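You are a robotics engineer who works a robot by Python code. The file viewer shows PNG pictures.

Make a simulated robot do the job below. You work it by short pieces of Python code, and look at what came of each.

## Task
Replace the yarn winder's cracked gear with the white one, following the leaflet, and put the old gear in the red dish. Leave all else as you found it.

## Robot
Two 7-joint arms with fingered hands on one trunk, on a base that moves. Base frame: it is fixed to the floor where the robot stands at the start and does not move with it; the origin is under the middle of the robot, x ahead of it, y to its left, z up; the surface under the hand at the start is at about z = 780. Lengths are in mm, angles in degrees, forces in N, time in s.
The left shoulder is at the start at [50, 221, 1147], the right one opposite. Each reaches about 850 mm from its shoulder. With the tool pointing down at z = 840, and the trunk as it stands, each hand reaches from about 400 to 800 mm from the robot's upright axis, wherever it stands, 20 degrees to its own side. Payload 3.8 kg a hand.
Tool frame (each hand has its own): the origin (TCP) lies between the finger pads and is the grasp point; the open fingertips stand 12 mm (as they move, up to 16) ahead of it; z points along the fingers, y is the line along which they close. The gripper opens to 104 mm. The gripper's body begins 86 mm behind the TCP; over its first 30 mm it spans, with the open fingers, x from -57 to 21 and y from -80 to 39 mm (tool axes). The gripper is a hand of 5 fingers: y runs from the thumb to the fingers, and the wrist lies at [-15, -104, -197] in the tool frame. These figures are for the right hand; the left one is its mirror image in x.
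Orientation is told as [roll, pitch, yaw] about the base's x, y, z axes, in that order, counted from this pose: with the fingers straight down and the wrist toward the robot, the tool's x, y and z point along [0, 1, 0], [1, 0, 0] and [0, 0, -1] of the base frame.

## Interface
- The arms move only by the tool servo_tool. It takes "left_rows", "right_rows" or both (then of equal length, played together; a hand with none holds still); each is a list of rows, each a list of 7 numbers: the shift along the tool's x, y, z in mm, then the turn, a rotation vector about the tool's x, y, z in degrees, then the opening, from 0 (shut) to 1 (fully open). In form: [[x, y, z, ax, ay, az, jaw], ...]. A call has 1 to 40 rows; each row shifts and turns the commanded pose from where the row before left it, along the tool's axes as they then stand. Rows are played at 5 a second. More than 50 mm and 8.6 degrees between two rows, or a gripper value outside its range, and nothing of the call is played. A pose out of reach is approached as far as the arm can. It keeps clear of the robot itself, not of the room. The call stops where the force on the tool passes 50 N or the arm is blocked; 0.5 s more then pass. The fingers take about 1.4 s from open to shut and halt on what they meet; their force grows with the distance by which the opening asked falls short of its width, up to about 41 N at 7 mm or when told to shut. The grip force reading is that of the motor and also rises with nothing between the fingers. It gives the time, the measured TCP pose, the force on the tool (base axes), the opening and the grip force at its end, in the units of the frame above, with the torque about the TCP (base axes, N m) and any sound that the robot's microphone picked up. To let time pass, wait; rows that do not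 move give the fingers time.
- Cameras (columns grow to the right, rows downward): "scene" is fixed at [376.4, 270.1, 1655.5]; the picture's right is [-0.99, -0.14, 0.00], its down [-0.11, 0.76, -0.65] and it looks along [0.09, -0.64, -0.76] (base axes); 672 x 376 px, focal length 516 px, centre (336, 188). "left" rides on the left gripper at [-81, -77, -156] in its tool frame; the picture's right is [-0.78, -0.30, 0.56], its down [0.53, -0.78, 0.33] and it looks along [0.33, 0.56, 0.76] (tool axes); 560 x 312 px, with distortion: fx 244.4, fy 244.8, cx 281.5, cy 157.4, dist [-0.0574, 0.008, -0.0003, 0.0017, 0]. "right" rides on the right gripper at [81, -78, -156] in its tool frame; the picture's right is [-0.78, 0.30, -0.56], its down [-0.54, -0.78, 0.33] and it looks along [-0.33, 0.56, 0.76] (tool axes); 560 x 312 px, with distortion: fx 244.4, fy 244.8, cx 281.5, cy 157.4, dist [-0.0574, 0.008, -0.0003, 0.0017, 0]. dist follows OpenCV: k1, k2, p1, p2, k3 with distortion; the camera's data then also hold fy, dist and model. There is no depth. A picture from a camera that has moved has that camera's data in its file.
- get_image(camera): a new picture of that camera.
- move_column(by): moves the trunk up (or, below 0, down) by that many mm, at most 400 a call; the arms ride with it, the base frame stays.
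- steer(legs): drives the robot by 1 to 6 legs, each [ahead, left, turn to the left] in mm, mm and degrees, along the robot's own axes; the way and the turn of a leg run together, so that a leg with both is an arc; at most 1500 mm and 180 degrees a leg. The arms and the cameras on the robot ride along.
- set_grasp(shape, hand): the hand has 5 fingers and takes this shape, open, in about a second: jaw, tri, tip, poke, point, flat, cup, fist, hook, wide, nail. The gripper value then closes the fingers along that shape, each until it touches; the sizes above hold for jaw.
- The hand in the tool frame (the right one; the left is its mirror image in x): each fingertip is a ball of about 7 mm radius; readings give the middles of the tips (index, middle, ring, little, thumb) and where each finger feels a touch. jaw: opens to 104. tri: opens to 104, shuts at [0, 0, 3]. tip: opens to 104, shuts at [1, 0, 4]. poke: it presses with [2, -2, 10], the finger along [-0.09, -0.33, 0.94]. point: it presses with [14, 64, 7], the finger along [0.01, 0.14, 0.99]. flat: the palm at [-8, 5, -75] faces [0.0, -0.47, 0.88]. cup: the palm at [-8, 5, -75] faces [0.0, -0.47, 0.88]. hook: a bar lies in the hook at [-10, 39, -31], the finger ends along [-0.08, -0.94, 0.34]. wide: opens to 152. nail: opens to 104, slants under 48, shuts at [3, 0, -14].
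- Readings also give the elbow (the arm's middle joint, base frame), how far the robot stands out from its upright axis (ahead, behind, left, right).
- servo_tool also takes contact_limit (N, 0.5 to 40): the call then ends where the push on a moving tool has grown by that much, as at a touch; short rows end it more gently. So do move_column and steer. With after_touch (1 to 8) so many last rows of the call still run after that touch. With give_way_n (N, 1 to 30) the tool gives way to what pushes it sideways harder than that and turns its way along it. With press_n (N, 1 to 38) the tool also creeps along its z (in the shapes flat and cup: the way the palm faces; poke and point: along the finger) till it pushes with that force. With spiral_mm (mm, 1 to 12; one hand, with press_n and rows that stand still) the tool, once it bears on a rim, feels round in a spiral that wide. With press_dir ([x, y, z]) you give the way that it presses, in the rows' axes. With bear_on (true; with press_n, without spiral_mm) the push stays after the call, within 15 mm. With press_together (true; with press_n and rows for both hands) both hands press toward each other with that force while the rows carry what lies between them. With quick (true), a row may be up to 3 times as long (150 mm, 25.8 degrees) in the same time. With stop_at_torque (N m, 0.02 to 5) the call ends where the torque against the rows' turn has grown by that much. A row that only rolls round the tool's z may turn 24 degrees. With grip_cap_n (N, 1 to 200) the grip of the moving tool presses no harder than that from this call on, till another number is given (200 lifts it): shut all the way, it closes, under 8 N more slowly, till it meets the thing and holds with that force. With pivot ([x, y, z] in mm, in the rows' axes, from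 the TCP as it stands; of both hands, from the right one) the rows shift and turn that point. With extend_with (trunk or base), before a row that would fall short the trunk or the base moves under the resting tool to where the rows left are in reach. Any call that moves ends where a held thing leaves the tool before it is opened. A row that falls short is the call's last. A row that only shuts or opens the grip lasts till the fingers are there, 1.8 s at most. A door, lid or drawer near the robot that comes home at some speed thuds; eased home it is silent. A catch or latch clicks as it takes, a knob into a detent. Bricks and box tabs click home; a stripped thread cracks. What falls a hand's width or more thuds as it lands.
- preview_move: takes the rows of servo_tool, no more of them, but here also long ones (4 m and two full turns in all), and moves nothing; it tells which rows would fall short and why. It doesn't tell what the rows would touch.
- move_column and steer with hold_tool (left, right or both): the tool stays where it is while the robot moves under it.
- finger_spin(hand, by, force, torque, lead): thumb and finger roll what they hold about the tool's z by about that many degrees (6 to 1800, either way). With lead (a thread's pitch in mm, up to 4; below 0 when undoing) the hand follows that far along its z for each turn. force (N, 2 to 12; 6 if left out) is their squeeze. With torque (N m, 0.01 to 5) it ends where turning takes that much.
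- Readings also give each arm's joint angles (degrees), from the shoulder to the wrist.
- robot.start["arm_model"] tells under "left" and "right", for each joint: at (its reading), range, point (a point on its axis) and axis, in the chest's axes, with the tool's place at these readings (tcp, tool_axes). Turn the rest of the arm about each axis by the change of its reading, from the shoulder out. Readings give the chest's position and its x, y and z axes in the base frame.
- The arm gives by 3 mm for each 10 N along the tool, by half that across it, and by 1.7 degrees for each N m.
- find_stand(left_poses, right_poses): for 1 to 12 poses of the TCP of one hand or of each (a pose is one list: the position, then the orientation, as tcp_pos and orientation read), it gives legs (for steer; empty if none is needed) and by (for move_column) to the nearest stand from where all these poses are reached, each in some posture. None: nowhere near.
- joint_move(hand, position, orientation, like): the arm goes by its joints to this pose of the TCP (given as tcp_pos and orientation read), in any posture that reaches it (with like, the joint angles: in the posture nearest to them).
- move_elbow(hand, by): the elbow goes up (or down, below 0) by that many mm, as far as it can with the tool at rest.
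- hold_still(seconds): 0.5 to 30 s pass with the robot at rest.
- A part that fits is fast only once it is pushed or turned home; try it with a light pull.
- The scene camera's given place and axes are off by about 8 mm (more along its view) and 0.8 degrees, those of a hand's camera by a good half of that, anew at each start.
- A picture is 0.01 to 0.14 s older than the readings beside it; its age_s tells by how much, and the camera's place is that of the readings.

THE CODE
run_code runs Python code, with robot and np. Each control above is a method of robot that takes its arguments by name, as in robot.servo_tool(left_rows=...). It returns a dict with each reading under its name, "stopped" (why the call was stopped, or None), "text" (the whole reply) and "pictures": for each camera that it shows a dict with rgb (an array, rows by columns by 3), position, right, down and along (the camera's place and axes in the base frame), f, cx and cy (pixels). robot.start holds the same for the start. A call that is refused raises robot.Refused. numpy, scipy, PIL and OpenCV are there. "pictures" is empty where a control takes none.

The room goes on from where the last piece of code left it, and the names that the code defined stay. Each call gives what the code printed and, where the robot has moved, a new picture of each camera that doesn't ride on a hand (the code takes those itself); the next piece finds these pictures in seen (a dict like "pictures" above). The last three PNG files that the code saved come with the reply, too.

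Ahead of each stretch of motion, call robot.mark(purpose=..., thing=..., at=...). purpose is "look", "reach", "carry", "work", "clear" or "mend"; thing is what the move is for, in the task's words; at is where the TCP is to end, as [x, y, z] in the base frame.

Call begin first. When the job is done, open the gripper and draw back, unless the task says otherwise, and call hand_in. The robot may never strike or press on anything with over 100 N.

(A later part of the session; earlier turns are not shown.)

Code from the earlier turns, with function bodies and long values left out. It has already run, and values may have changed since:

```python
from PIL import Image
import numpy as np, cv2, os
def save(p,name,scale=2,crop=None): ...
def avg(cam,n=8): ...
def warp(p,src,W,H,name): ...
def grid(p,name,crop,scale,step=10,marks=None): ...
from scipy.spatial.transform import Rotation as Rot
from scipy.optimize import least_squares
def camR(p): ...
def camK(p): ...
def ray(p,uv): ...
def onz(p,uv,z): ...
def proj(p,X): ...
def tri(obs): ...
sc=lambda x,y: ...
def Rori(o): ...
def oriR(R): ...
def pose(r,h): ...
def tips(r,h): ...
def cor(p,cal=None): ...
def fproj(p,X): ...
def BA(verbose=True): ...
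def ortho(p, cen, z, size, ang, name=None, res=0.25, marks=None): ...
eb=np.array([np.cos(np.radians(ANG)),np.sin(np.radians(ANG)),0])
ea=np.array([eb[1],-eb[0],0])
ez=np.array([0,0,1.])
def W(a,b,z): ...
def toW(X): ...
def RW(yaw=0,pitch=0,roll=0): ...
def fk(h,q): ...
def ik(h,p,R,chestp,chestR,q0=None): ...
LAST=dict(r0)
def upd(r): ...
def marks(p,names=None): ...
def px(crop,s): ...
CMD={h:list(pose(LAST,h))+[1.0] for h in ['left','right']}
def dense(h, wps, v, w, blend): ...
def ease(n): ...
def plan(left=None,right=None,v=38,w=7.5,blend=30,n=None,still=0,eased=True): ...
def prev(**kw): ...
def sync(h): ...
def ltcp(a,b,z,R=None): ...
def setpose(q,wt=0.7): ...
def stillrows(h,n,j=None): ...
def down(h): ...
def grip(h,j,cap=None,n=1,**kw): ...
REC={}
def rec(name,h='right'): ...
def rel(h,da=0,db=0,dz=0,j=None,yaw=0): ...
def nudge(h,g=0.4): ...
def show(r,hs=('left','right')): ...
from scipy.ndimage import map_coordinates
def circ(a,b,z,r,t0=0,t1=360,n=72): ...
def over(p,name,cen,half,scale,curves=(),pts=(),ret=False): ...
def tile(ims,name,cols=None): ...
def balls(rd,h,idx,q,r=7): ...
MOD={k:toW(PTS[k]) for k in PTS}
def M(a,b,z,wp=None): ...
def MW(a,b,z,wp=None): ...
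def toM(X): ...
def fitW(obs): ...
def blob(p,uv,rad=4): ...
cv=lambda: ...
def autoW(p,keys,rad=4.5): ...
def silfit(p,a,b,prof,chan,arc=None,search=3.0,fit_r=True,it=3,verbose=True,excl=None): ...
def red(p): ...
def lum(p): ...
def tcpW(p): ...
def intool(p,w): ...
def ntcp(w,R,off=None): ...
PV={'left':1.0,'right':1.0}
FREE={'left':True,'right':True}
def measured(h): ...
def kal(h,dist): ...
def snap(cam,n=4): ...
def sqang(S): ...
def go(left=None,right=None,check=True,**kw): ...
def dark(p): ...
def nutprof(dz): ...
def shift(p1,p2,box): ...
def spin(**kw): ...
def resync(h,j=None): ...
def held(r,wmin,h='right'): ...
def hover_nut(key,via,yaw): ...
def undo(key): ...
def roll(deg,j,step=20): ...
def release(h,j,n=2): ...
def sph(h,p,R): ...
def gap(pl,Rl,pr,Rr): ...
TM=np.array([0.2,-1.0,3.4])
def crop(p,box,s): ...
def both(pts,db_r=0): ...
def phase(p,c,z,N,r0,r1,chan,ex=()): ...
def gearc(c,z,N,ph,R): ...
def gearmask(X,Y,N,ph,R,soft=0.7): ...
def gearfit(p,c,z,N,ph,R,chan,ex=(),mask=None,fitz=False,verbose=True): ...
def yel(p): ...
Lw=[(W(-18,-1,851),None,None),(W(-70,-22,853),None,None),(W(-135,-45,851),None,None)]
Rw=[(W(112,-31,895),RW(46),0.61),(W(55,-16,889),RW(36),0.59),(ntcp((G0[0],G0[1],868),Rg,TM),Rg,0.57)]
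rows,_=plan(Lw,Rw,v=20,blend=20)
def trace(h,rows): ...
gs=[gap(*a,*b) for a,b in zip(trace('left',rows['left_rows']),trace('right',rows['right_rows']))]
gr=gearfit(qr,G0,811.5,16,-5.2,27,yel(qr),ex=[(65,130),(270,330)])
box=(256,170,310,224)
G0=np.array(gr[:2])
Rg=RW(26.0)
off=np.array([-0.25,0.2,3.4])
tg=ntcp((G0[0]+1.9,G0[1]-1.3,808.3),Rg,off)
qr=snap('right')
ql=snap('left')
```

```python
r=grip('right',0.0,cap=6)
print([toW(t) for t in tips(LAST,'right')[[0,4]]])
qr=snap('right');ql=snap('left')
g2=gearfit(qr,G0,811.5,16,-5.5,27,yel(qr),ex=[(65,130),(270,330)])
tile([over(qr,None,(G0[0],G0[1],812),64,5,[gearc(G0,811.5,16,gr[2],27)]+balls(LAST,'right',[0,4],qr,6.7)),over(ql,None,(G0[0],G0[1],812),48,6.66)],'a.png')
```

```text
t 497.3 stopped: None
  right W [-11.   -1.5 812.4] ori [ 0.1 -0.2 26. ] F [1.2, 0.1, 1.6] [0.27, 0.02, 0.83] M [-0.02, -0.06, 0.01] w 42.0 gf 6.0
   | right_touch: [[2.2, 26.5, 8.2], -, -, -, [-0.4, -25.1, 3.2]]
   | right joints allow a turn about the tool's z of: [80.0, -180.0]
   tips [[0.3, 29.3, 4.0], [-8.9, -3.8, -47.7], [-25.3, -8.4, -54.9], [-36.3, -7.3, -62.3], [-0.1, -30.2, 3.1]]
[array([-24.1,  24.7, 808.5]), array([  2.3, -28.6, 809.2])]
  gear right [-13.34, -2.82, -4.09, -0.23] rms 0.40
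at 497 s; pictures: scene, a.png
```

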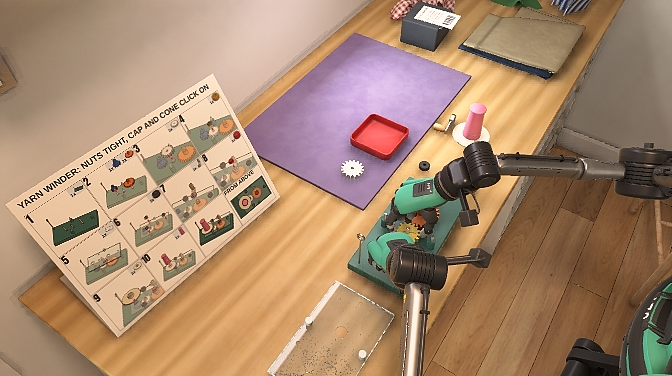

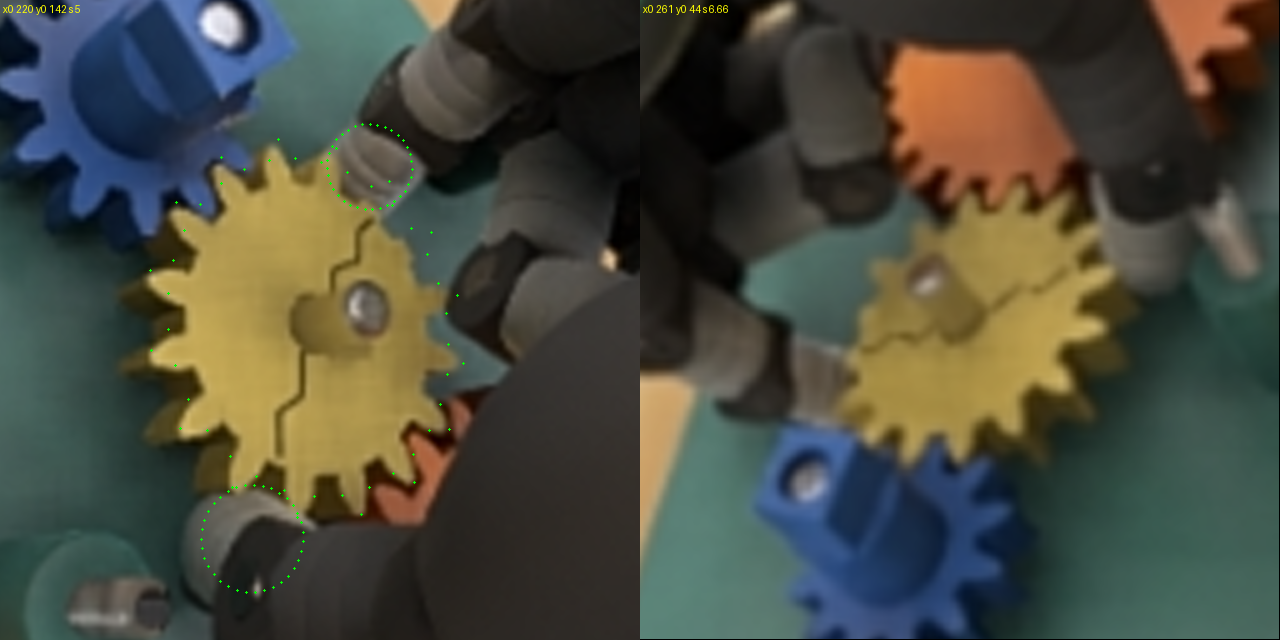

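```python
rec('old_on')
robot.mark(purpose='carry',thing='cracked gear',at=rel('right',0,0,48)[0].tolist())
r=go(right=[rel('right',0,0,22),rel('right',0,0,48)],v=7)
print(r['right_fingertips']);
qr=snap('right');ql=snap('left');qs=snap('scene')
REC['old_up']=dict(cmd=[np.copy(x) for x in CMD['right']],rd=dict(LAST),pic=qr,other=ql)
tile([over(qr,None,(G0[0],G0[1],845),80,4),over(ql,None,(G0[0],G0[1],830),64,5)],'a.png')
grid(qs,'b.png',(325,100,425,190),10)
```

```text
t 499.4 stopped: None
  right W [-10.3  -2.3 860.7] ori [ 0.   0.  25.8] F [-0.1, 0.6, -0.5]  M [-0.01, 0.01, 0.0] w 41.2 gf 5.7
   | right_touch: [[0.1, 22.5, 3.9], -, -, -, [-0.2, -25.2, 2.8]]
   | right joints allow a turn about the tool's z of: [70.0, -180.0]
   meas-cmd right [1.  1.2 1.3] [-0.01, -0.03, -0.17]
   est right [-11.   -3.1 860. ]
[[0.7, 26.8, 4.6], [-9.1, -2.6, -59.2], [-25.5, -4.2, -65.9], [-36.7, -5.0, -71.1], [-0.1, -30.2, 3.1]]
at 499 s; pictures: scene, a.png, b.png
```

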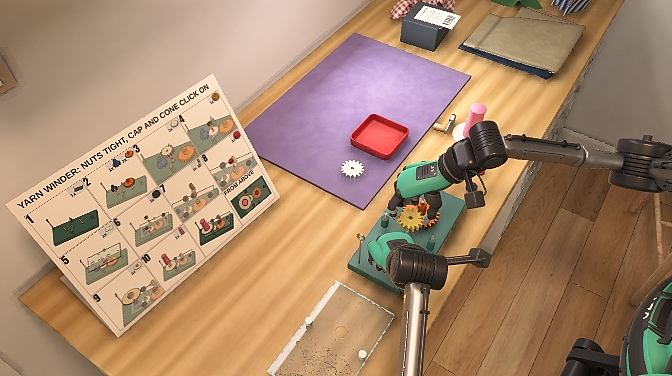

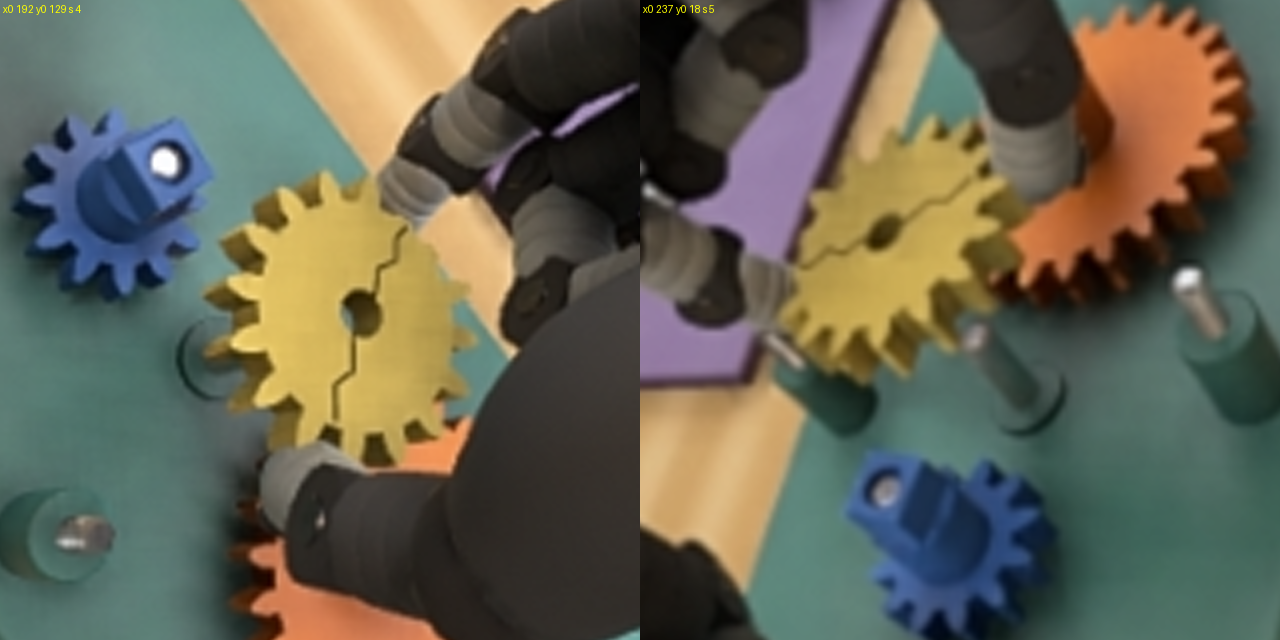

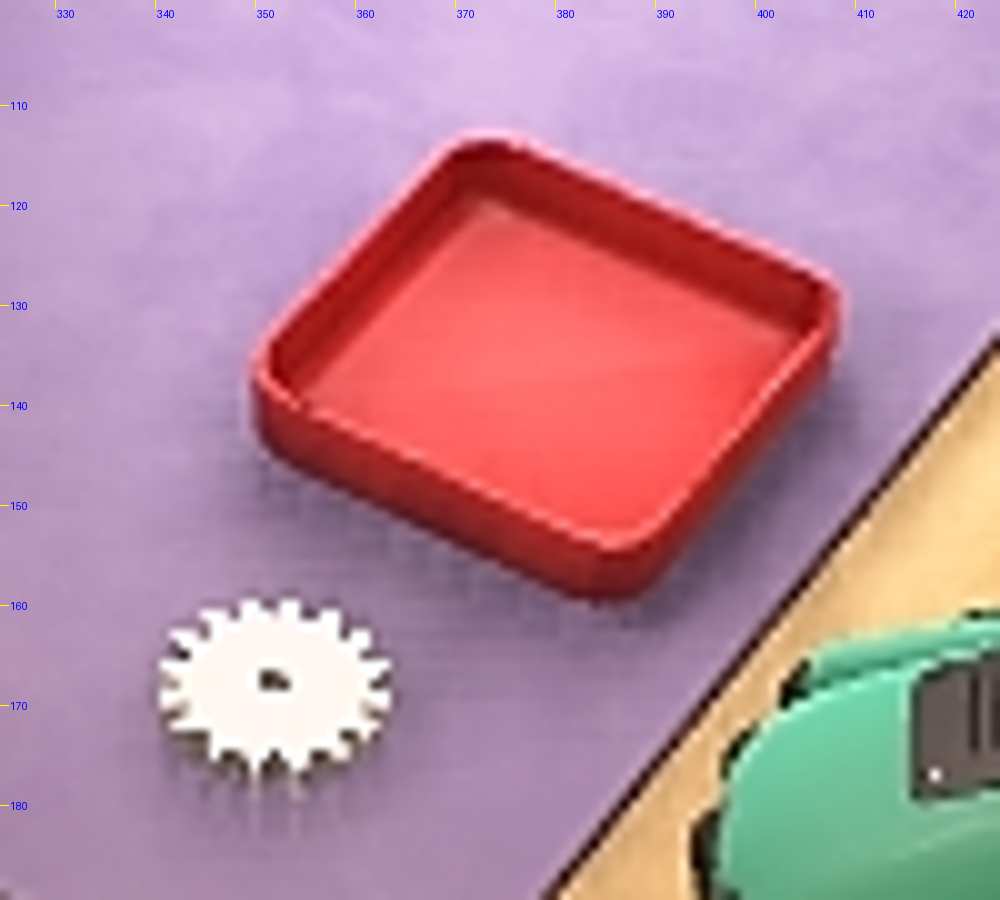

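```python
f=px((325,100,425,190),10);q=cor(qs)
for z in (806,810,814):
    print(z,[np.round(toW(onz(q,f(*u),z))[:2]).tolist() for u in [(240,378),(478,112),(860,290),(622,570)]])
print('floor',[np.round(toW(onz(q,f(*u),789))[:2]).tolist() for u in [(490,198),(300,395),(790,335)]])
print('white',toW(onz(q,f(274,682),797.5)))
for c_,y in [((215,200,803),0),((215,200,803),25),((200,185,803),0),((200,185,803),-20),((200,185,803),25),((200,185,850),0),((82,191,799),25),((82,191,799),0)]:
    R=RW(y);p=W(*c_)
    print(c_,y,end=' ');prev(right=[(p+[0,0,50],R,None),(p,R,None)])
```

```text
806 [[154.0, 247.0], [266.0, 249.0], [263.0, 140.0], [150.0, 140.0]]
810 [[150.0, 244.0], [262.0, 247.0], [259.0, 138.0], [146.0, 138.0]]
814 [[146.0, 242.0], [258.0, 245.0], [255.0, 136.0], [143.0, 137.0]]
floor [[258.0, 239.0], [172.0, 241.0], [256.0, 153.0]]
white [ 82.5 191.  797.5]
(215, 200, 803) 0 12 rows: every row is in reach
right fingertips at the last pose, as now bent (base frame): [[430.0, -661.0, 800.0], [400.0, -657.0, 863.0], [391.0, -671.0, 870.0], [385.0, -681.0, 875.0], [378.0, -637.0, 801.0]]
(215, 200, 803) 25 12 rows: right hand would fall short: row 10, 11 (row 10: the arm is stretched; short by 6.0 mm and 0.0 degrees; the last pose is in reach with the trunk moved by -150.0 mm; with extend_with the robot looks for a place from which the rows are in reach)
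right fingertips at the last pose, as now bent (base frame): [[433.0, -650.0, 800.0], [404.0, -659.0, 863.0], [402.0, -675.0, 870.0], [401.0, -687.0, 875.0], [376.0, -650.0, 801.0]]
(200, 185, 803) 0 11 rows: every row is in reach
right fingertips at the last pose, as now bent (base frame): [[423.0, -641.0, 800.0], [393.0, -637.0, 863.0], [384.0, -650.0, 870.0], [379.0, -661.0, 875.0], [371.0, -617.0, 801.0]]
(200, 185, 803) -20 11 rows: every row is in reach
right fingertips at the last pose, as now bent (base frame): [[418.0, -649.0, 800.0], [391.0, -634.0, 863.0], [378.0, -644.0, 870.0], [369.0, -652.0, 875.0], [377.0, -608.0, 801.0]]
(200, 185, 803) 25 11 rows: every row is in reach
right fingertips at the last pose, as now bent (base frame): [[425.0, -630.0, 800.0], [396.0, -639.0, 863.0], [394.0, -655.0, 870.0], [393.0, -667.0, 875.0], [368.0, -630.0, 801.0]]
(200, 185, 850) 0 11 rows: every row is in reach
right fingertips at the last pose, as now bent (base frame): [[423.0, -641.0, 847.0], [393.0, -637.0, 910.0], [384.0, -650.0, 917.0], [378.0, -661.0, 922.0], [371.0, -617.0, 848.0]]
(82, 191, 799) 25 9 rows: every row is in reach
right fingertips at the last pose, as now bent (base frame): [[481.0, -525.0, 795.0], [452.0, -534.0, 858.0], [450.0, -550.0, 865.0], [449.0, -562.0, 870.0], [424.0, -525.0, 796.0]]
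(82, 191, 799) 0 9 rows: every row is in reach
right fingertips at the last pose, as now bent (base frame): [[478.0, -537.0, 795.0], [448.0, -532.0, 858.0], [440.0, -546.0, 866.0], [434.0, -557.0, 871.0], [427.0, -513.0, 796.0]]
at 499 s; pictures: scene
```

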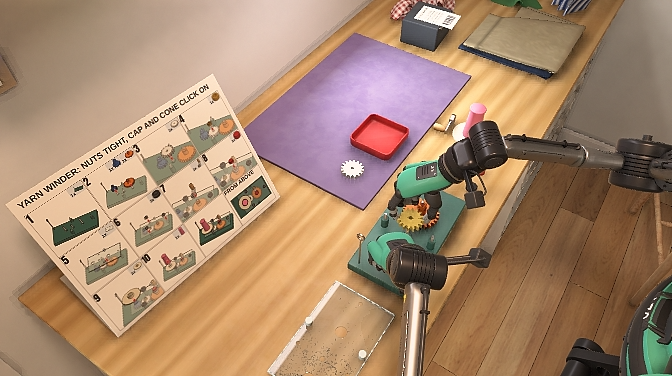

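```python
Rd=RW(20,-4)
robot.mark(purpose='carry',thing='cracked gear to the red dish',at=W(208,193,802).tolist())
prev(right=[(W(208,193,840),Rd,None),(W(208,193,797),Rd,None)])
r=go(right=[(W(4,16,878),RW(25),None),(W(170,160,868),RW(21,-3),None),(W(208,193,836),Rd,None)],v=28,blend=25);held(r,36)
qr=snap('right');qs=snap('scene')
def rect(a0,a1,b0,b1,z,n=20):
    t=np.linspace(0,1,n);P=[(a0,b0),(a1,b0),(a1,b1),(a0,b1),(a0,b0)]
    return np.array([W(P[i][0]+(P[i+1][0]-P[i][0])*s,P[i][1]+(P[i+1][1]-P[i][1])*s,z) for i in range(4) for s in t])
over(qr,'a.png',(190,193,805),160,3,[rect(155,267,141,249,805),gearc((82.4,191),797.5,16,0,27)])
```

```text
11 rows: every row is in reach
right fingertips at the last pose, as now bent (base frame): [[429.0, -643.0, 796.0], [395.0, -649.0, 857.0], [392.0, -664.0, 863.0], [389.0, -676.0, 868.0], [373.0, -638.0, 793.0]]
t 502.5 stopped: None
  right W [206.9 194.3 838.1] ori [-0.2 -3.8 19.9] F [-0.3, -0.8, -0.1]  M [-0.05, -0.01, 0.0] w 40.9 gf 6.4
   | right_touch: [[-0.8, 22.4, 3.8], -, -, -, [0.4, -24.6, 2.7]]
   | right joints allow a turn about the tool's z of: [90.0, -10.0]
   meas-cmd right [-1.1  1.3  2.1] [-0.12, -0.26, -0.11]
   est right [207.2 194.2 837.3]
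at 502 s; pictures: scene, a.png
```

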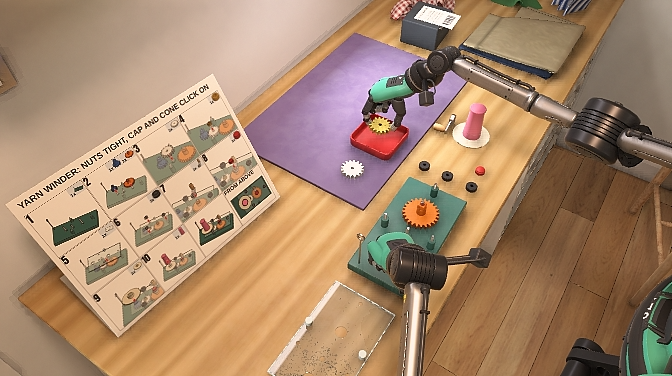

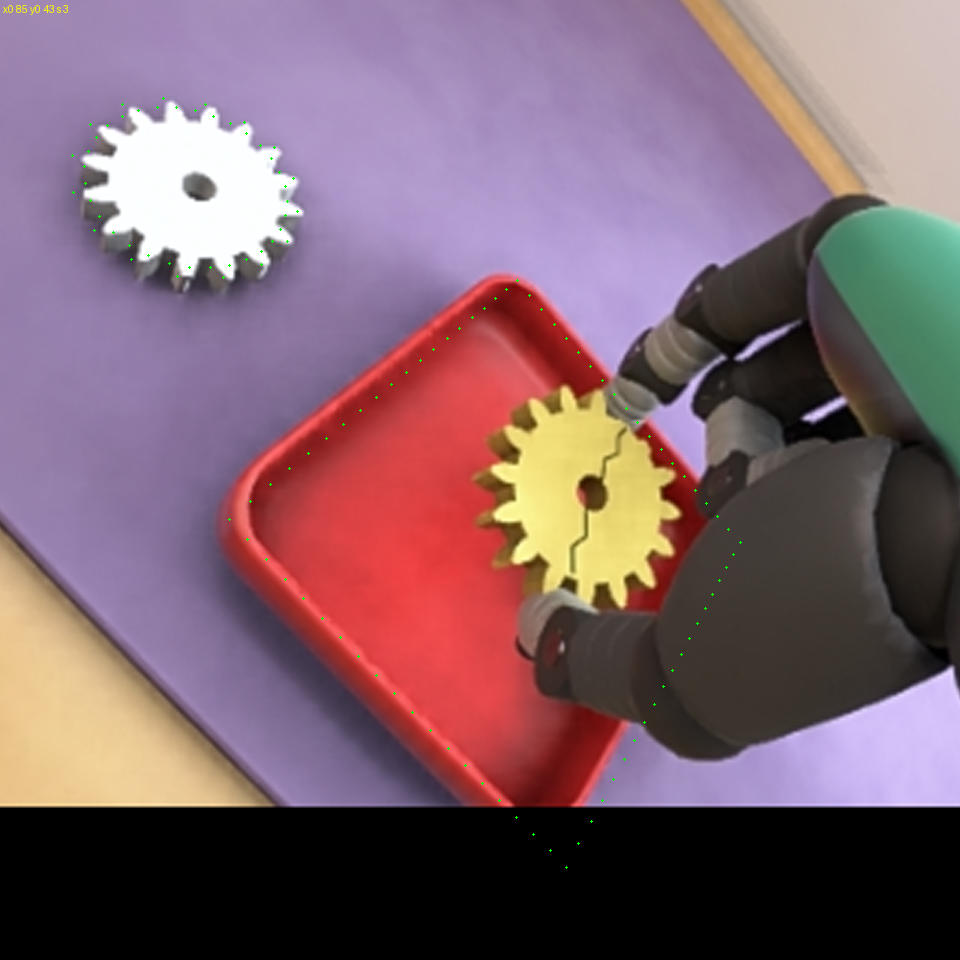

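```python
qW1=qr
gw1=gearfit(qr,(83,193),797.5,16,0,27,lum(qr),fitz=True)
r=go(right=[(W(206,192,814),Rd,None)],v=14,quiet=True)
r=go(right=[(W(206,192,796),Rd,None)],v=4,contact_limit=2)
print([toW(t) for t in tips(LAST,'right')[[0,4]]])
qr=snap('right')
over(qr,'a.png',(200,193,800),110,4,[rect(150,262,138,246,810)])
```

```text
gear right [83.71, 192.15, 0.12, -0.02] rms 0.28
t 505.2 stopped: stopped in row 5 (right hand): the force on the tool changed by as much as was asked; the commanded pose now lies on the row's line, as far along as the tool got
  right W [206.6 192.2 805.8] ori [ 0. -4. 20.] F [0.8, -0.3, 0.5]  M [0.0, 0.02, -0.02] w 40.9 gf 6.0
   | right_touch: [[0.0, 22.4, 4.0], -, -, -, [1.6, -27.2, 3.9]]
   | right joints allow a turn about the tool's z of: [80.0, 0.0]
   meas-cmd right [0.7 0.5 0. ] [0.0, -0.01, -0.0]
[array([196.7, 217.4, 803.1]), array([215.8, 163.5, 800.5])]
at 505 s; pictures: scene, a.png
```

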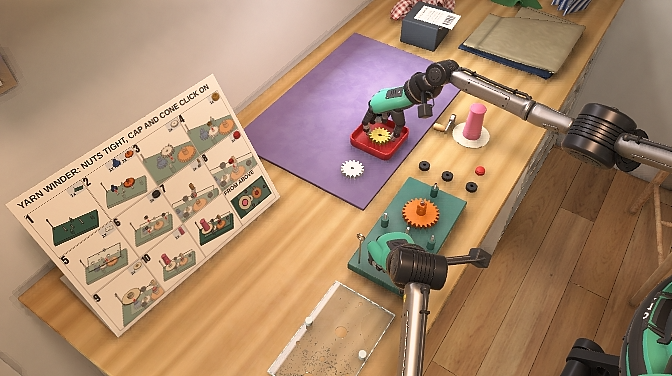

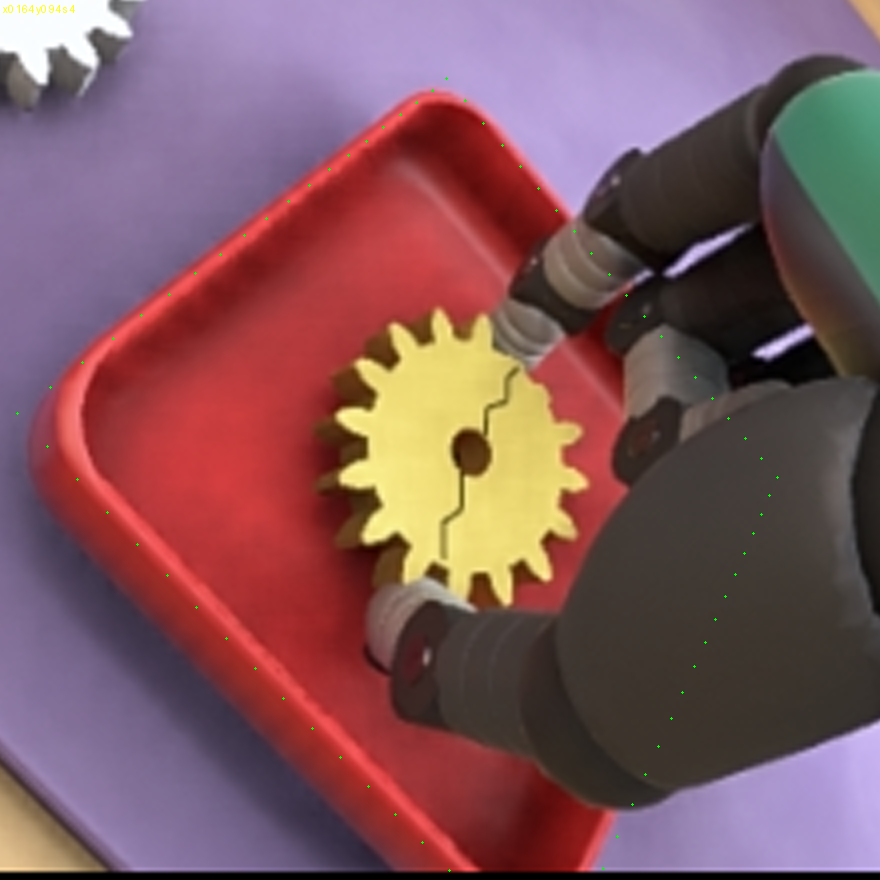

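```python
robot.mark(purpose='clear',thing='cracked gear',at=W(200,192,842).tolist())
r=release('right',0.54)
GW=np.array(gw1[:2]);Rw_=RW(33.9);off=np.array([-0.1,0.0,3.5])
robot.mark(purpose='reach',thing='white gear',at=ntcp((GW[0],GW[1],795.3),Rw_,off).tolist())
r=go(right=[(W(205,192,842),Rd,0.54),(W(110,192,846),RW(31,-1),0.57),(ntcp((GW[0],GW[1],822),Rw_,off),Rw_,0.57)],v=22,blend=16)
qr=snap('right');qs=snap('scene')
gw2=gearfit(qr,GW,797.5,16,0,27,lum(qr),ex=[(280,340)])
over(qr,'a.png',(GW[0],GW[1],800),70,6,[gearc(gw2[:2],797.5,16,gw2[2],27),gearc(gw2[:2],786,16,gw2[2],27)[::3]]+balls(LAST,'right',[0,4],qr,6.7))
print([toW(t) for t in tips(LAST,'right')[[0,4]]],LAST['right_fingertips'])
```

```text
t 509.4 stopped: None
  right W [ 85.5 192.  824.5] ori [ 0.1 -0.1 34.2] F [-0.1, 0.0, -0.4]  M [0.01, 0.01, -0.01] w 59.8 gf 0.0
   | right joints allow a turn about the tool's z of: [90.0, 0.0]
   meas-cmd right [ 1.9 -0.1 -1. ] [0.03, 0.14, 0.3]
   est right [ 85.1 191.7 825. ]
  gear right [83.51, 191.84, 0.29, -0.05] rms 0.24
[array([ 63.7, 223.4, 820.7]), array([106.3, 161.8, 821.8])] [[0.4, 38.2, 3.9], [-9.3, -3.9, -46.1], [-24.6, -7.5, -56.6], [-36.5, -8.2, -62.2], [-0.2, -36.7, 2.6]]
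at 509 s; pictures: scene, a.png
```

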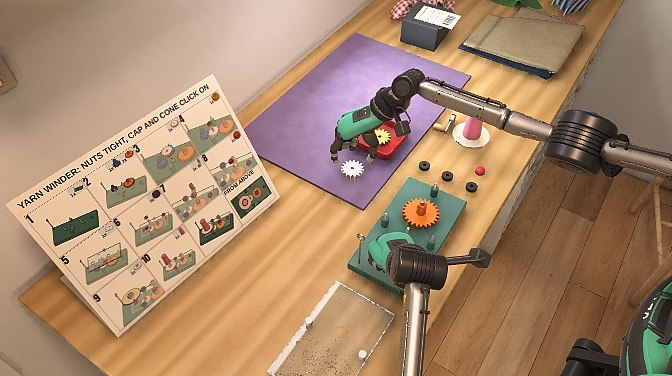

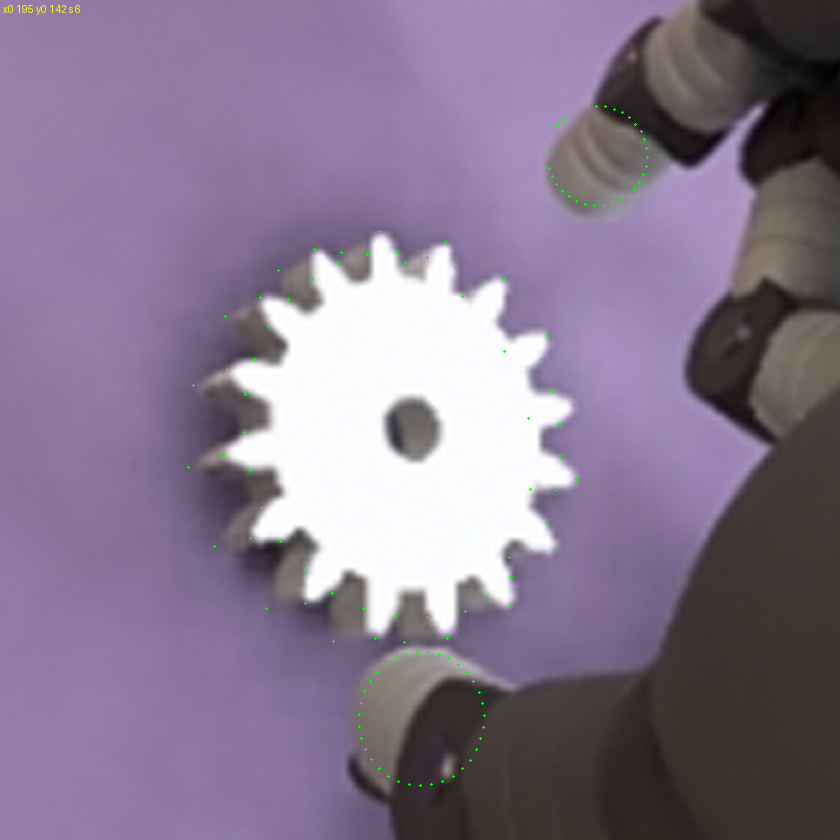

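```python
GW=np.array(gw2[:2]);Rw_=RW(34.0,-1.2);off=np.array([0.0,0.0,3.4])
tg=ntcp((GW[0],GW[1],790),Rw_,off)
r=go(right=[(tg+[0,0,15],Rw_,0.56)],v=10,quiet=True)
r=go(right=[(tg,Rw_,0.56)],v=4,contact_limit=2)
print([toW(t) for t in tips(LAST,'right')[[0,4]]],LAST['right_fingertips'])
qr=snap('right')
gw3=gearfit(qr,GW,797.5,16,0,27,lum(qr),ex=[(280,340),(100,145)])
print('in tool',intool(qr,(gw3[0],gw3[1],797.5)))
over(qr,'a.png',(GW[0],GW[1],797),70,6,[gearc(gw3[:2],797.5,16,gw3[2],27)]+balls(LAST,'right',[0,4],qr,6.7))
```

```text
t 511.9 stopped: stopped in row 5 (right hand): the force on the tool changed by as much as was asked; the commanded pose now lies on the row's line, as far along as the tool got
  right W [ 83.2 191.4 801.3] ori [-0.3 -1.1 34.1] F [-0.2, -0.6, -0.3]  M [-0.03, -0.04, 0.01] w 59.8 gf 0.0
   | right joints allow a turn about the tool's z of: [90.0, 0.0]
   meas-cmd right [-0.1 -0.5 -0. ] [0.08, -0.23, 0.08]
[array([ 61.4, 222.8, 798.1]), array([103.8, 160.5, 796.9])] [[0.4, 38.2, 3.9], [-9.3, -3.9, -46.1], [-24.6, -7.5, -56.6], [-36.5, -8.2, -62.2], [0.2, -37.2, 3.7]]
  gear right [83.33, 192.45, 0.2, 0.16] rms 0.27
in tool [-0.9  1.4  4. ]
at 512 s; pictures: scene, a.png
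```

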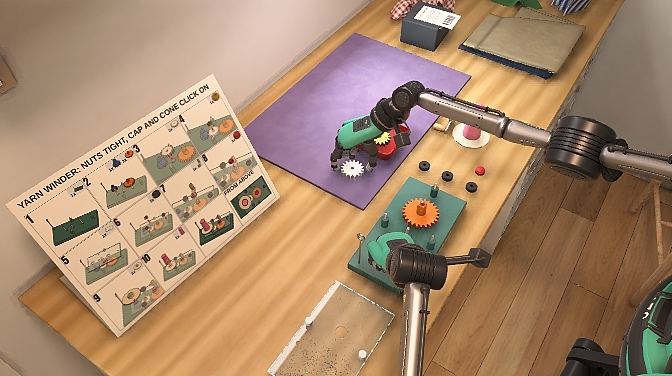

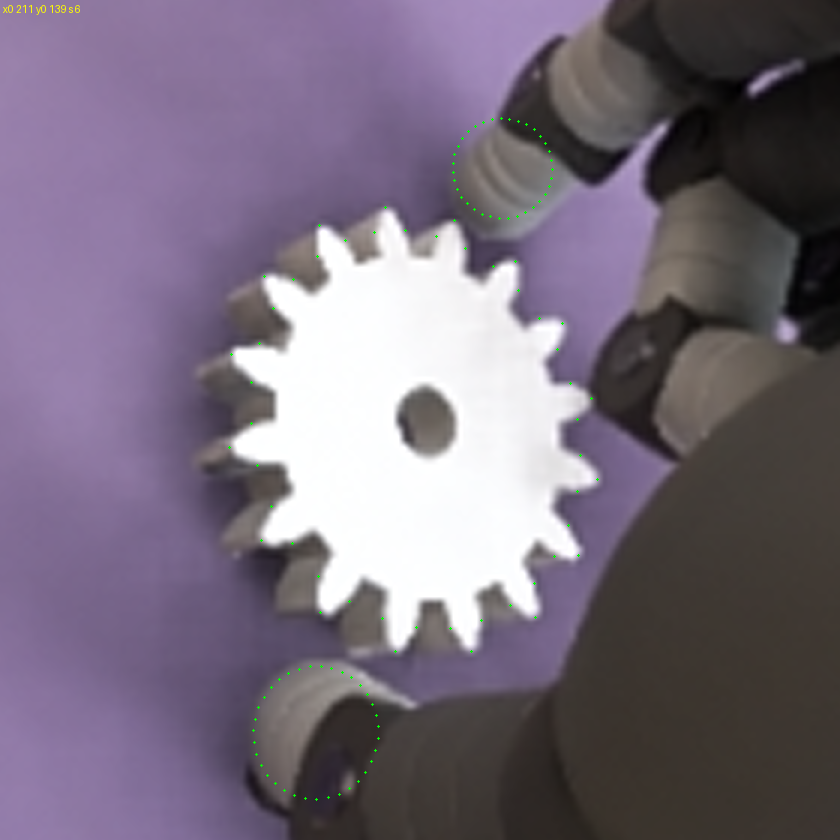

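```python
r=upd(robot.servo_tool(right_rows=stillrows('right',4,0.56)+stillrows('right',2,0.0),press_n=2.5,grip_cap_n=6));FREE['right']=False
show(r,['right']);print(r['right_fingertips']);print([toW(t) for t in tips(LAST,'right')[[0,4]]])
qr=snap('right')
gw4=gearfit(qr,GW,797.5,16,0,27,lum(qr),ex=[(280,340),(100,145)])
print('in tool',intool(qr,(gw4[0],gw4[1],797.5)))
over(qr,'a.png',(GW[0],GW[1],797),70,6,[gearc(gw4[:2],797.5,16,gw4[2],27)]+balls(LAST,'right',[0,4],qr,6.7))
```

```text
t 514.6 stopped: None
  right W [ 83.6 191.  800.9] ori [-0.1 -1.  34.1] F [-1.0, 0.3, 3.0] [-1.03, 0.03, 2.33] M [-0.01, 0.13, 0.04] w 42.6 gf 5.8
   | right_touch: [[0.2, 20.7, 4.4], -, -, -, [1.9, -33.8, 6.8]]
   | right joints allow a turn about the tool's z of: [90.0, 0.0]
[[-0.3, 24.6, 3.9], [-8.4, -3.0, -55.1], [-24.4, -6.4, -62.6], [-35.9, -8.1, -67.0], [-0.2, -34.9, 2.8]]
[array([ 70. , 211.6, 797.4]), array([103.3, 162.2, 797.5])]
  gear right [83.08, 191.44, -10.78, 0.87] rms 0.59
in tool [-0.2  0.5  3.3]
at 515 s; pictures: scene, a.png
```

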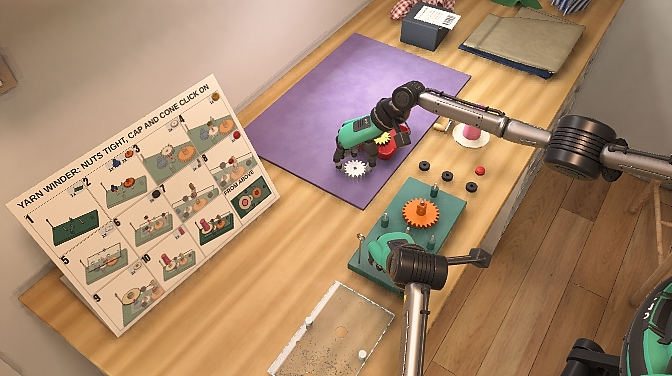

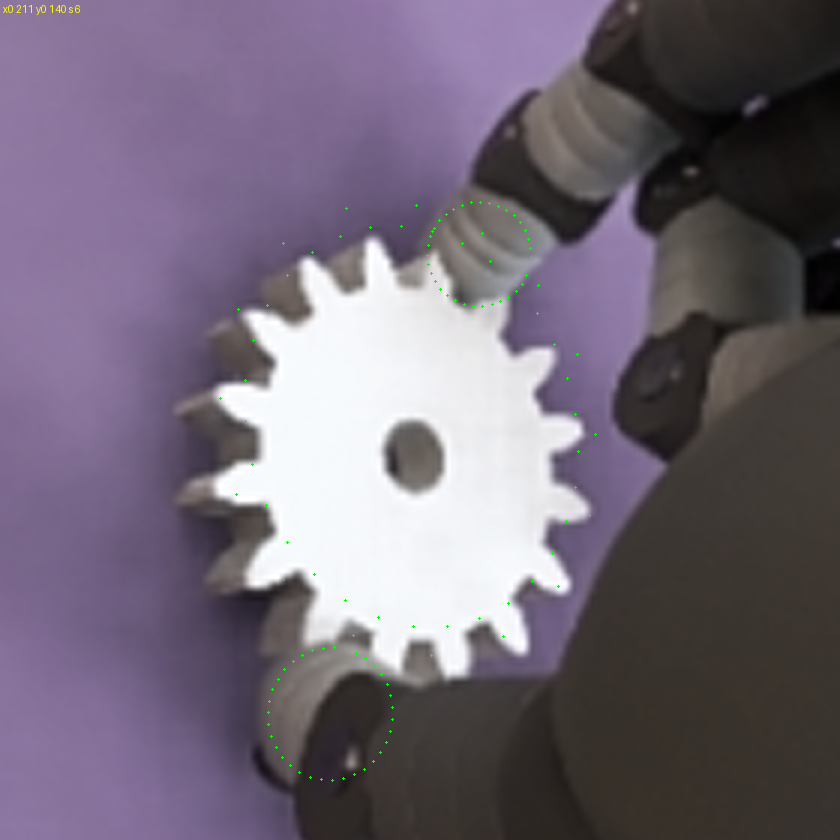

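```python
resync('right',0.0);CMD['right'][0]=CMD['right'][0]+[0,0,-1.5];CMD['right'][1]=Rw_;PV['right']=2
rec('white_on')
robot.mark(purpose='carry',thing='white gear',at=ntcp((G0[0],G0[1],811.5),RW(29),off).tolist())
r=go(right=[rel('right',0,0,22)],v=6)
print(r['right_fingertips'])
qr=snap('right');REC['white_up']=dict(cmd=[np.copy(x) for x in CMD['right']],rd=dict(LAST),pic=qr)
box=(205,140,350,285)
tile([crop(REC['white_on']['pic'],box,4.4),crop(qr,box,4.4)],'a.png')
```

```text
t 516.0 stopped: None
  right W [ 83.9 191.2 822.1] ori [-0.1 -1.3 34. ] F [0.0, -0.4, -0.3]  M [-0.01, -0.06, 0.0] w 41.5 gf 6.0
   | right_touch: [[0.0, 22.4, 4.2], -, -, -, [-0.4, -29.7, 2.6]]
   | right joints allow a turn about the tool's z of: [90.0, -10.0]
   meas-cmd right [0.6 0.4 0.8] [0.14, -0.03, -0.0]
   est right [ 83.6 190.9 822. ]
[[-0.2, 24.7, 4.0], [-8.5, -2.5, -58.8], [-24.4, -5.8, -65.1], [-37.2, -5.7, -70.1], [-0.2, -34.9, 2.8]]
at 516 s; pictures: scene, a.png
```

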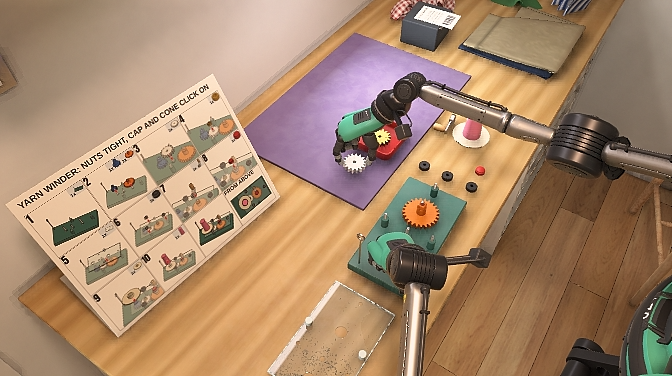

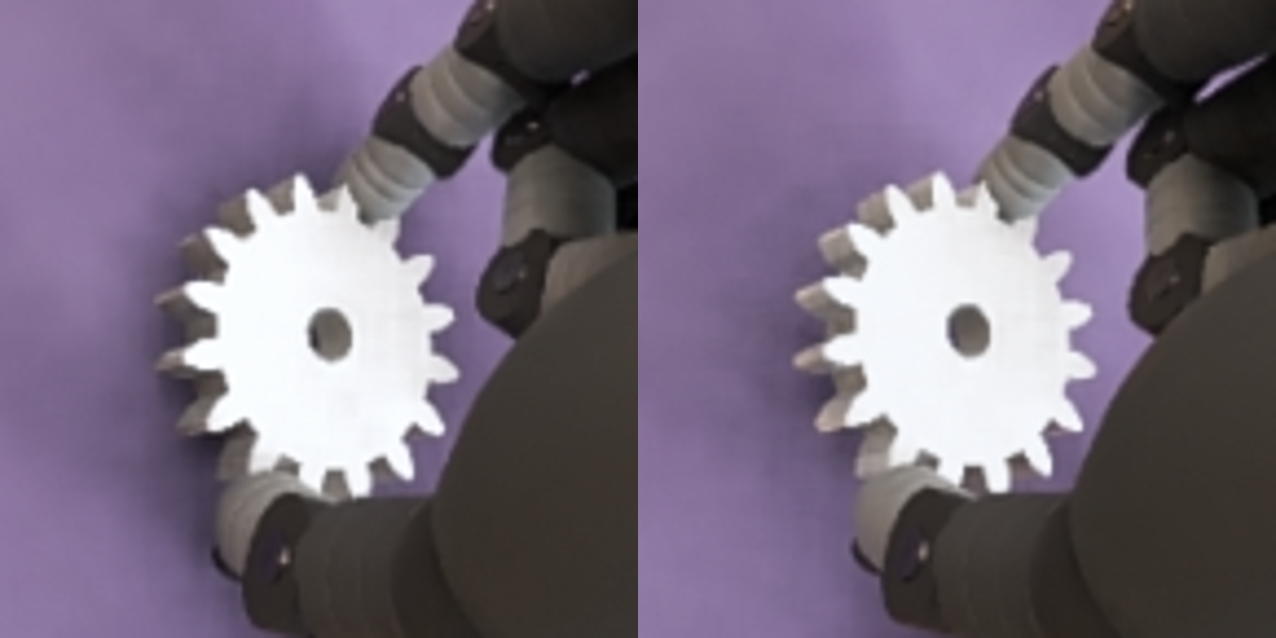

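```python
def gear6(obs,c,Rm,N,ph,R,free=(0,1,2,3,4,5),dR=0,verbose=True):
    """obs: [(pic,chan,ex)], c: centre of the top face (base), Rm: gear axes in base (x,y,z up)."""
    S=[]
    for p,chan,ex in obs:
        q=cor(p);th=np.radians(np.arange(0,360,1.));keep=np.ones(360,bool)
        for a0,a1 in ex: keep[((np.arange(360)-a0)%360)<=((a1-a0)%360)]=False
        rr=np.arange(R-9,R+2.1,0.5);X=np.outer(rr,np.cos(th[keep])).ravel();Y=np.outer(rr,np.sin(th[keep])).ravel()
        P=c+np.outer(X,Rm[:,0])+np.outer(Y,Rm[:,1]);uv=fproj(q,P);v=map_coordinates(chan,[uv[:,1],uv[:,0]],order=3,mode='nearest')
        S.append((q['position'],P-q['position'],v,X/R,Y/R))
    def full(y): x=np.zeros(6);x[list(free)]=y;return x
    def pose_(x): return c+Rm@x[:3],Rm@Rot.from_rotvec(np.radians([x[4],x[5],0])).as_matrix()
    def f(y):
        x=full(y);c2,R2=pose_(x);out=[]
        for o,d,v,dx,dy in S:
            t=((c2-o)@R2[:,2])/(d@R2[:,2]);L=(o+d*t[:,None]-c2)@R2
            m=gearmask(L[:,0],L[:,1],N,ph+x[3],R+dR);B=np.c_[np.ones_like(m),dx,dy];A=np.c_[B*m[:,None],B*(1-m[:,None])]
            out.append((A@np.linalg.lstsq(A,v,rcond=None)[0]-v)/v.std())
        return np.concatenate(out)
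    so=least_squares(f,np.zeros(len(free))+1e-3,loss='soft_l1',f_scale=0.3);x=full(so.x);c2,R2=pose_(x)
    if verbose: print('  gear6 W',np.round(toW(c2),2),'phase %.2f tilt(a,b) %.2f %.2f rms %.2f'%(ph+x[3],x[4],x[5],np.sqrt((so.fun**2).mean())))
    return c2,R2,ph+x[3]
EW=np.c_[ea,eb,ez]
t,Rt=tcpW(qr);c0=t+Rt@np.array([-0.2,-5,3.6])
c1,R1,ph1=gear6([(qr,lum(qr),[(275,350),(105,145)])],c0,EW,16,0.2,27)
print('in tool',Rt.T@(c1-t))
c1,R1,ph1=gear6([(qr,lum(qr),[(275,350),(105,145)])],c0,EW,16,0.2,27,free=(0,1,3))
GT=Rt.T@(c1-t);print('in tool',GT)
Rp=RW(29.5,-1.2)
r=go(right=[(W(76,172,858),RW(33.5,-1.2),None),(W(0,30,872),RW(30,-1.2),None),(ntcp((G0[0],G0[1],856),Rp,GT),Rp,None)],v=22,blend=22);held(r,36)
qr=snap('right');ql=snap('left')
tile([over(qr,None,(G0[0],G0[1],835),90,3.55),over(ql,None,(G0[0],G0[1],830),64,5)],'a.png')
```

```text
gear6 W [ 86.2 188.9 817.8] phase 0.26 tilt(a,b) 0.49 -0.01 rms 0.29
in tool [-1.  -3.2  4.2]
  gear6 W [ 86.1 188.5 818.3] phase 0.30 tilt(a,b) 0.00 0.00 rms 0.29
in tool [-0.8 -3.5  3.6]
t 519.0 stopped: None
  right W [-15.1   0.1 859.3] ori [ 0.1 -1.  29.9] F [1.0, 1.2, 0.1]  M [0.02, 0.0, 0.0] w 41.7 gf 5.7
   | right_touch: [[-0.3, 22.4, 4.5], -, -, -, [0.1, -30.2, 3.2]]
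   | right joints allow a turn about the tool's z of: [90.0, -180.0]
   meas-cmd right [ 0.3 -0.5 -0.4] [-0.22, -0.01, 0.4]
   est right [-15.3  -0.  859.1]
at 519 s; pictures: scene, a.png
```

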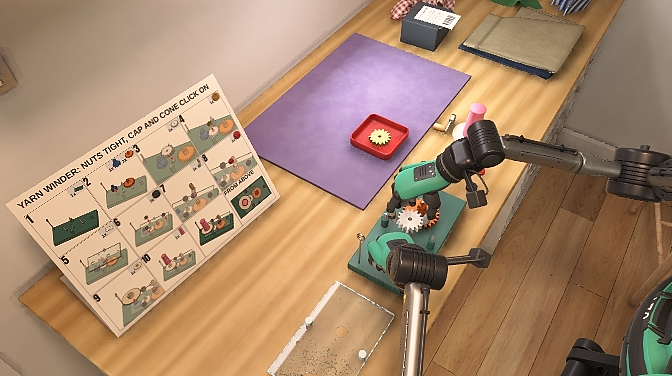

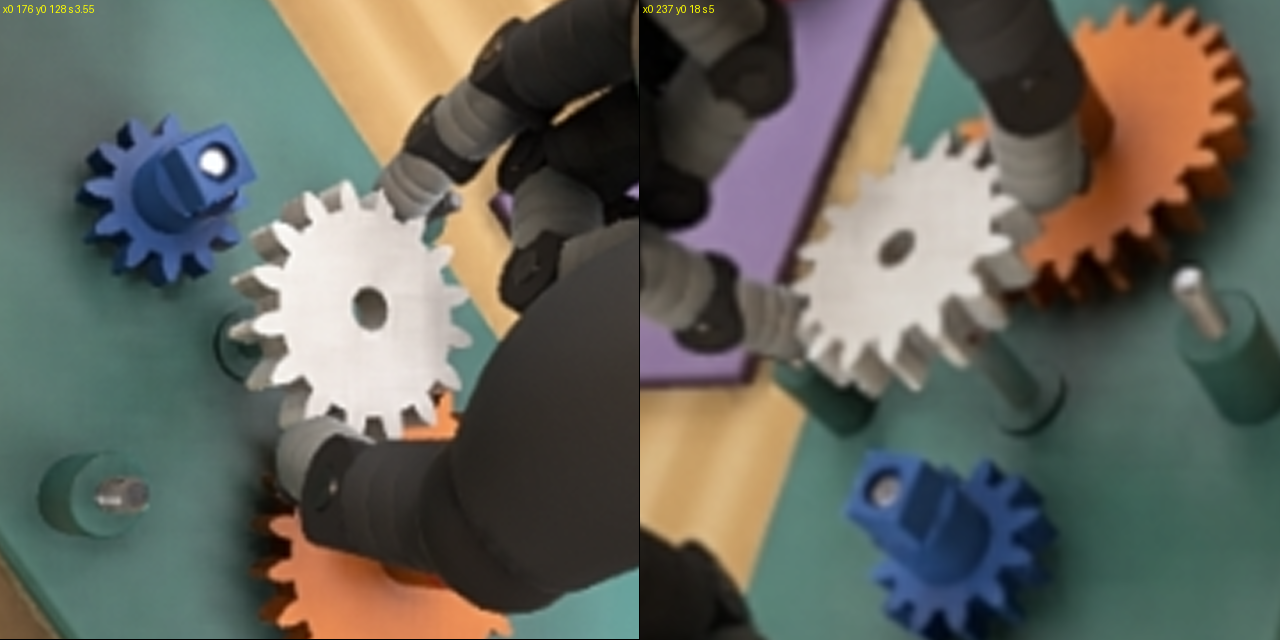

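```python
def blu(p): a=p['rgb'].astype(float);return (a[...,2]-a[...,1])/(a.sum(2)+30)*255
BC=M(*MOD['blue'][:2],0)[:2];OC=M(*MOD['axle'][:2],0)[:2];print(BC,OC)
o=REC['old_on']
print('old on pin')
cR,_,_=gear6([(o['pic'],yel(o['pic']),[(65,135),(275,330)])],W(G0[0],G0[1],811.5),EW,16,-4.2,27,free=(0,1,3))
cL,_,_=gear6([(o['other'],yel(o['other']),[(65,135),(275,330)])],W(G0[0],G0[1],811.5),EW,16,-4.2,27,free=(0,1,3))
bR0,_,_=gear6([(o['pic'],blu(o['pic']),[(-50,130)])],W(*BC,811.5),EW,12,-4.7,21,free=(0,1,3))
bL0,_,_=gear6([(o['other'],blu(o['other']),[(-40,120)])],W(*BC,811.5),EW,12,-4.7,21,free=(0,1,3))
print('now')
bR1,_,_=gear6([(qr,blu(qr),[(20,130)])],W(*BC,811.5),EW,12,-4.7,21,free=(0,1,3))
bR1,_,_=gear6([(qr,blu(qr),[(-50,130)])],W(*BC,811.5),EW,12,-4.7,21,free=(0,1,3))
bL1,_,_=gear6([(ql,blu(ql),[(-40,120)])],W(*BC,811.5),EW,12,-4.7,21,free=(0,1,3))
print('orange')
gear6([(ql,red(ql),[(-60,175)])],W(*OC,811.5),EW,24,-0.7,39,free=(0,1,3))
gear6([(o['other'],red(o['other']),[(-110,120)])],W(*OC,811.5),EW,24,-0.7,39,free=(0,1,3))
t,Rt=tcpW(qr);c0=t+Rt@GT
print('white')
wR,_,_=gear6([(qr,lum(qr),[(275,350),(60,145)])],c0,EW,16,-4,27,free=(0,1,3))
wL,_,_=gear6([(ql,lum(ql),[(275,330),(100,145)])],c0,EW,16,-4,27,free=(0,1,3))
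gear6([(ql,lum(ql),[(275,330),(100,145)])],wL,EW,16,-4,27)
gear6([(qr,lum(qr),[(275,350),(60,145)])],wR,EW,16,-4,27)
print('err right',np.round(toW(wR)-toW(cR)-(toW(bR1)-toW(bR0)),2),'err left',np.round(toW(wL)-toW(cL)-(toW(bL1)-toW(bL0)),2))
```

```text
[-54.1  -4.1] [47.6  0.1]
old on pin
  gear6 W [-13.3  -2.8 811.5] phase -4.09 tilt(a,b) 0.00 0.00 rms 0.40
  gear6 W [-13.2  -1.7 811.5] phase -4.24 tilt(a,b) 0.00 0.00 rms 0.46
  gear6 W [-57.1  -5.8 811.5] phase -8.67 tilt(a,b) 0.00 0.00 rms 0.69
  gear6 W [-56.5  -7.8 811.5] phase -5.74 tilt(a,b) 0.00 0.00 rms 0.68
now
  gear6 W [-54.9  -6.8 811.5] phase -3.85 tilt(a,b) 0.00 0.00 rms 0.63
  gear6 W [-54.5  -7.3 811.5] phase -5.48 tilt(a,b) 0.00 0.00 rms 0.60
  gear6 W [-56.8  -7.9 811.5] phase -6.33 tilt(a,b) 0.00 0.00 rms 0.68
orange
  gear6 W [ 46.2  -0.1 811.5] phase 0.03 tilt(a,b) 0.00 0.00 rms 0.77
  gear6 W [ 42.7   4.3 811.5] phase 5.87 tilt(a,b) 0.00 0.00 rms 0.86
white
  gear6 W [-13.   -2.4 855.4] phase -4.03 tilt(a,b) 0.00 0.00 rms 0.36
  gear6 W [-13.3  -2.2 855.4] phase -4.09 tilt(a,b) 0.00 0.00 rms 0.48
  gear6 W [-12.6  -1.4 854.7] phase -4.27 tilt(a,b) -0.06 -0.52 rms 0.47
  gear6 W [-12.9  -2.2 855.1] phase -4.03 tilt(a,b) -0.53 -0.00 rms 0.36
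err right [-2.3  1.9 43.9] err left [ 0.2 -0.4 43.9]
at 519 s; pictures: none, as the robot has not moved
```

```python
r=go(right=[rel('right',0,0,-18.5)],v=8)
qr=snap('right');ql=snap('left')
t,Rt=tcpW(qr);c0=t+Rt@GT
wR,_,_=gear6([(qr,lum(qr),[(275,350),(60,145)])],c0,EW,16,-4,27,free=(0,1,3))
wL,_,_=gear6([(ql,lum(ql),[(275,330),(100,145)])],c0,EW,16,-4,27,free=(0,1,3))
wL2,_,_=gear6([(ql,lum(ql),[(275,330),(100,145)])],c0,EW,16,-4,27,free=(0,1,2,3))
box=(265,10,375,155)
tile([crop(o['other'],box,5),crop(ql,box,5)],'a.png')
over(qr,'b.png',(G0[0],G0[1],825),80,5)
```

```text
t 520.1 stopped: None
  right W [-14.6   0.  840.8] ori [ 0.  -0.9 29.5] F [0.1, 0.6, -0.5]  M [-0.04, -0.01, 0.03] w 41.7 gf 6.4
   | right_touch: [[-0.3, 22.4, 3.5], -, -, -, [0.1, -30.8, 3.5]]
   | right joints allow a turn about the tool's z of: [80.0, -180.0]
   meas-cmd right [0.7 0.  0.2] [-0.1, -0.1, -0.25]
   est right [-15.4   0.1 840.8]
  gear6 W [-13.1  -2.3 837.1] phase -4.09 tilt(a,b) 0.00 0.00 rms 0.33
  gear6 W [-13.6  -1.6 837.1] phase -4.49 tilt(a,b) 0.00 0.00 rms 0.38
  gear6 W [-12.3   0.  835.3] phase -4.49 tilt(a,b) 0.00 0.00 rms 0.37
at 520 s; pictures: scene, a.png, b.png
```

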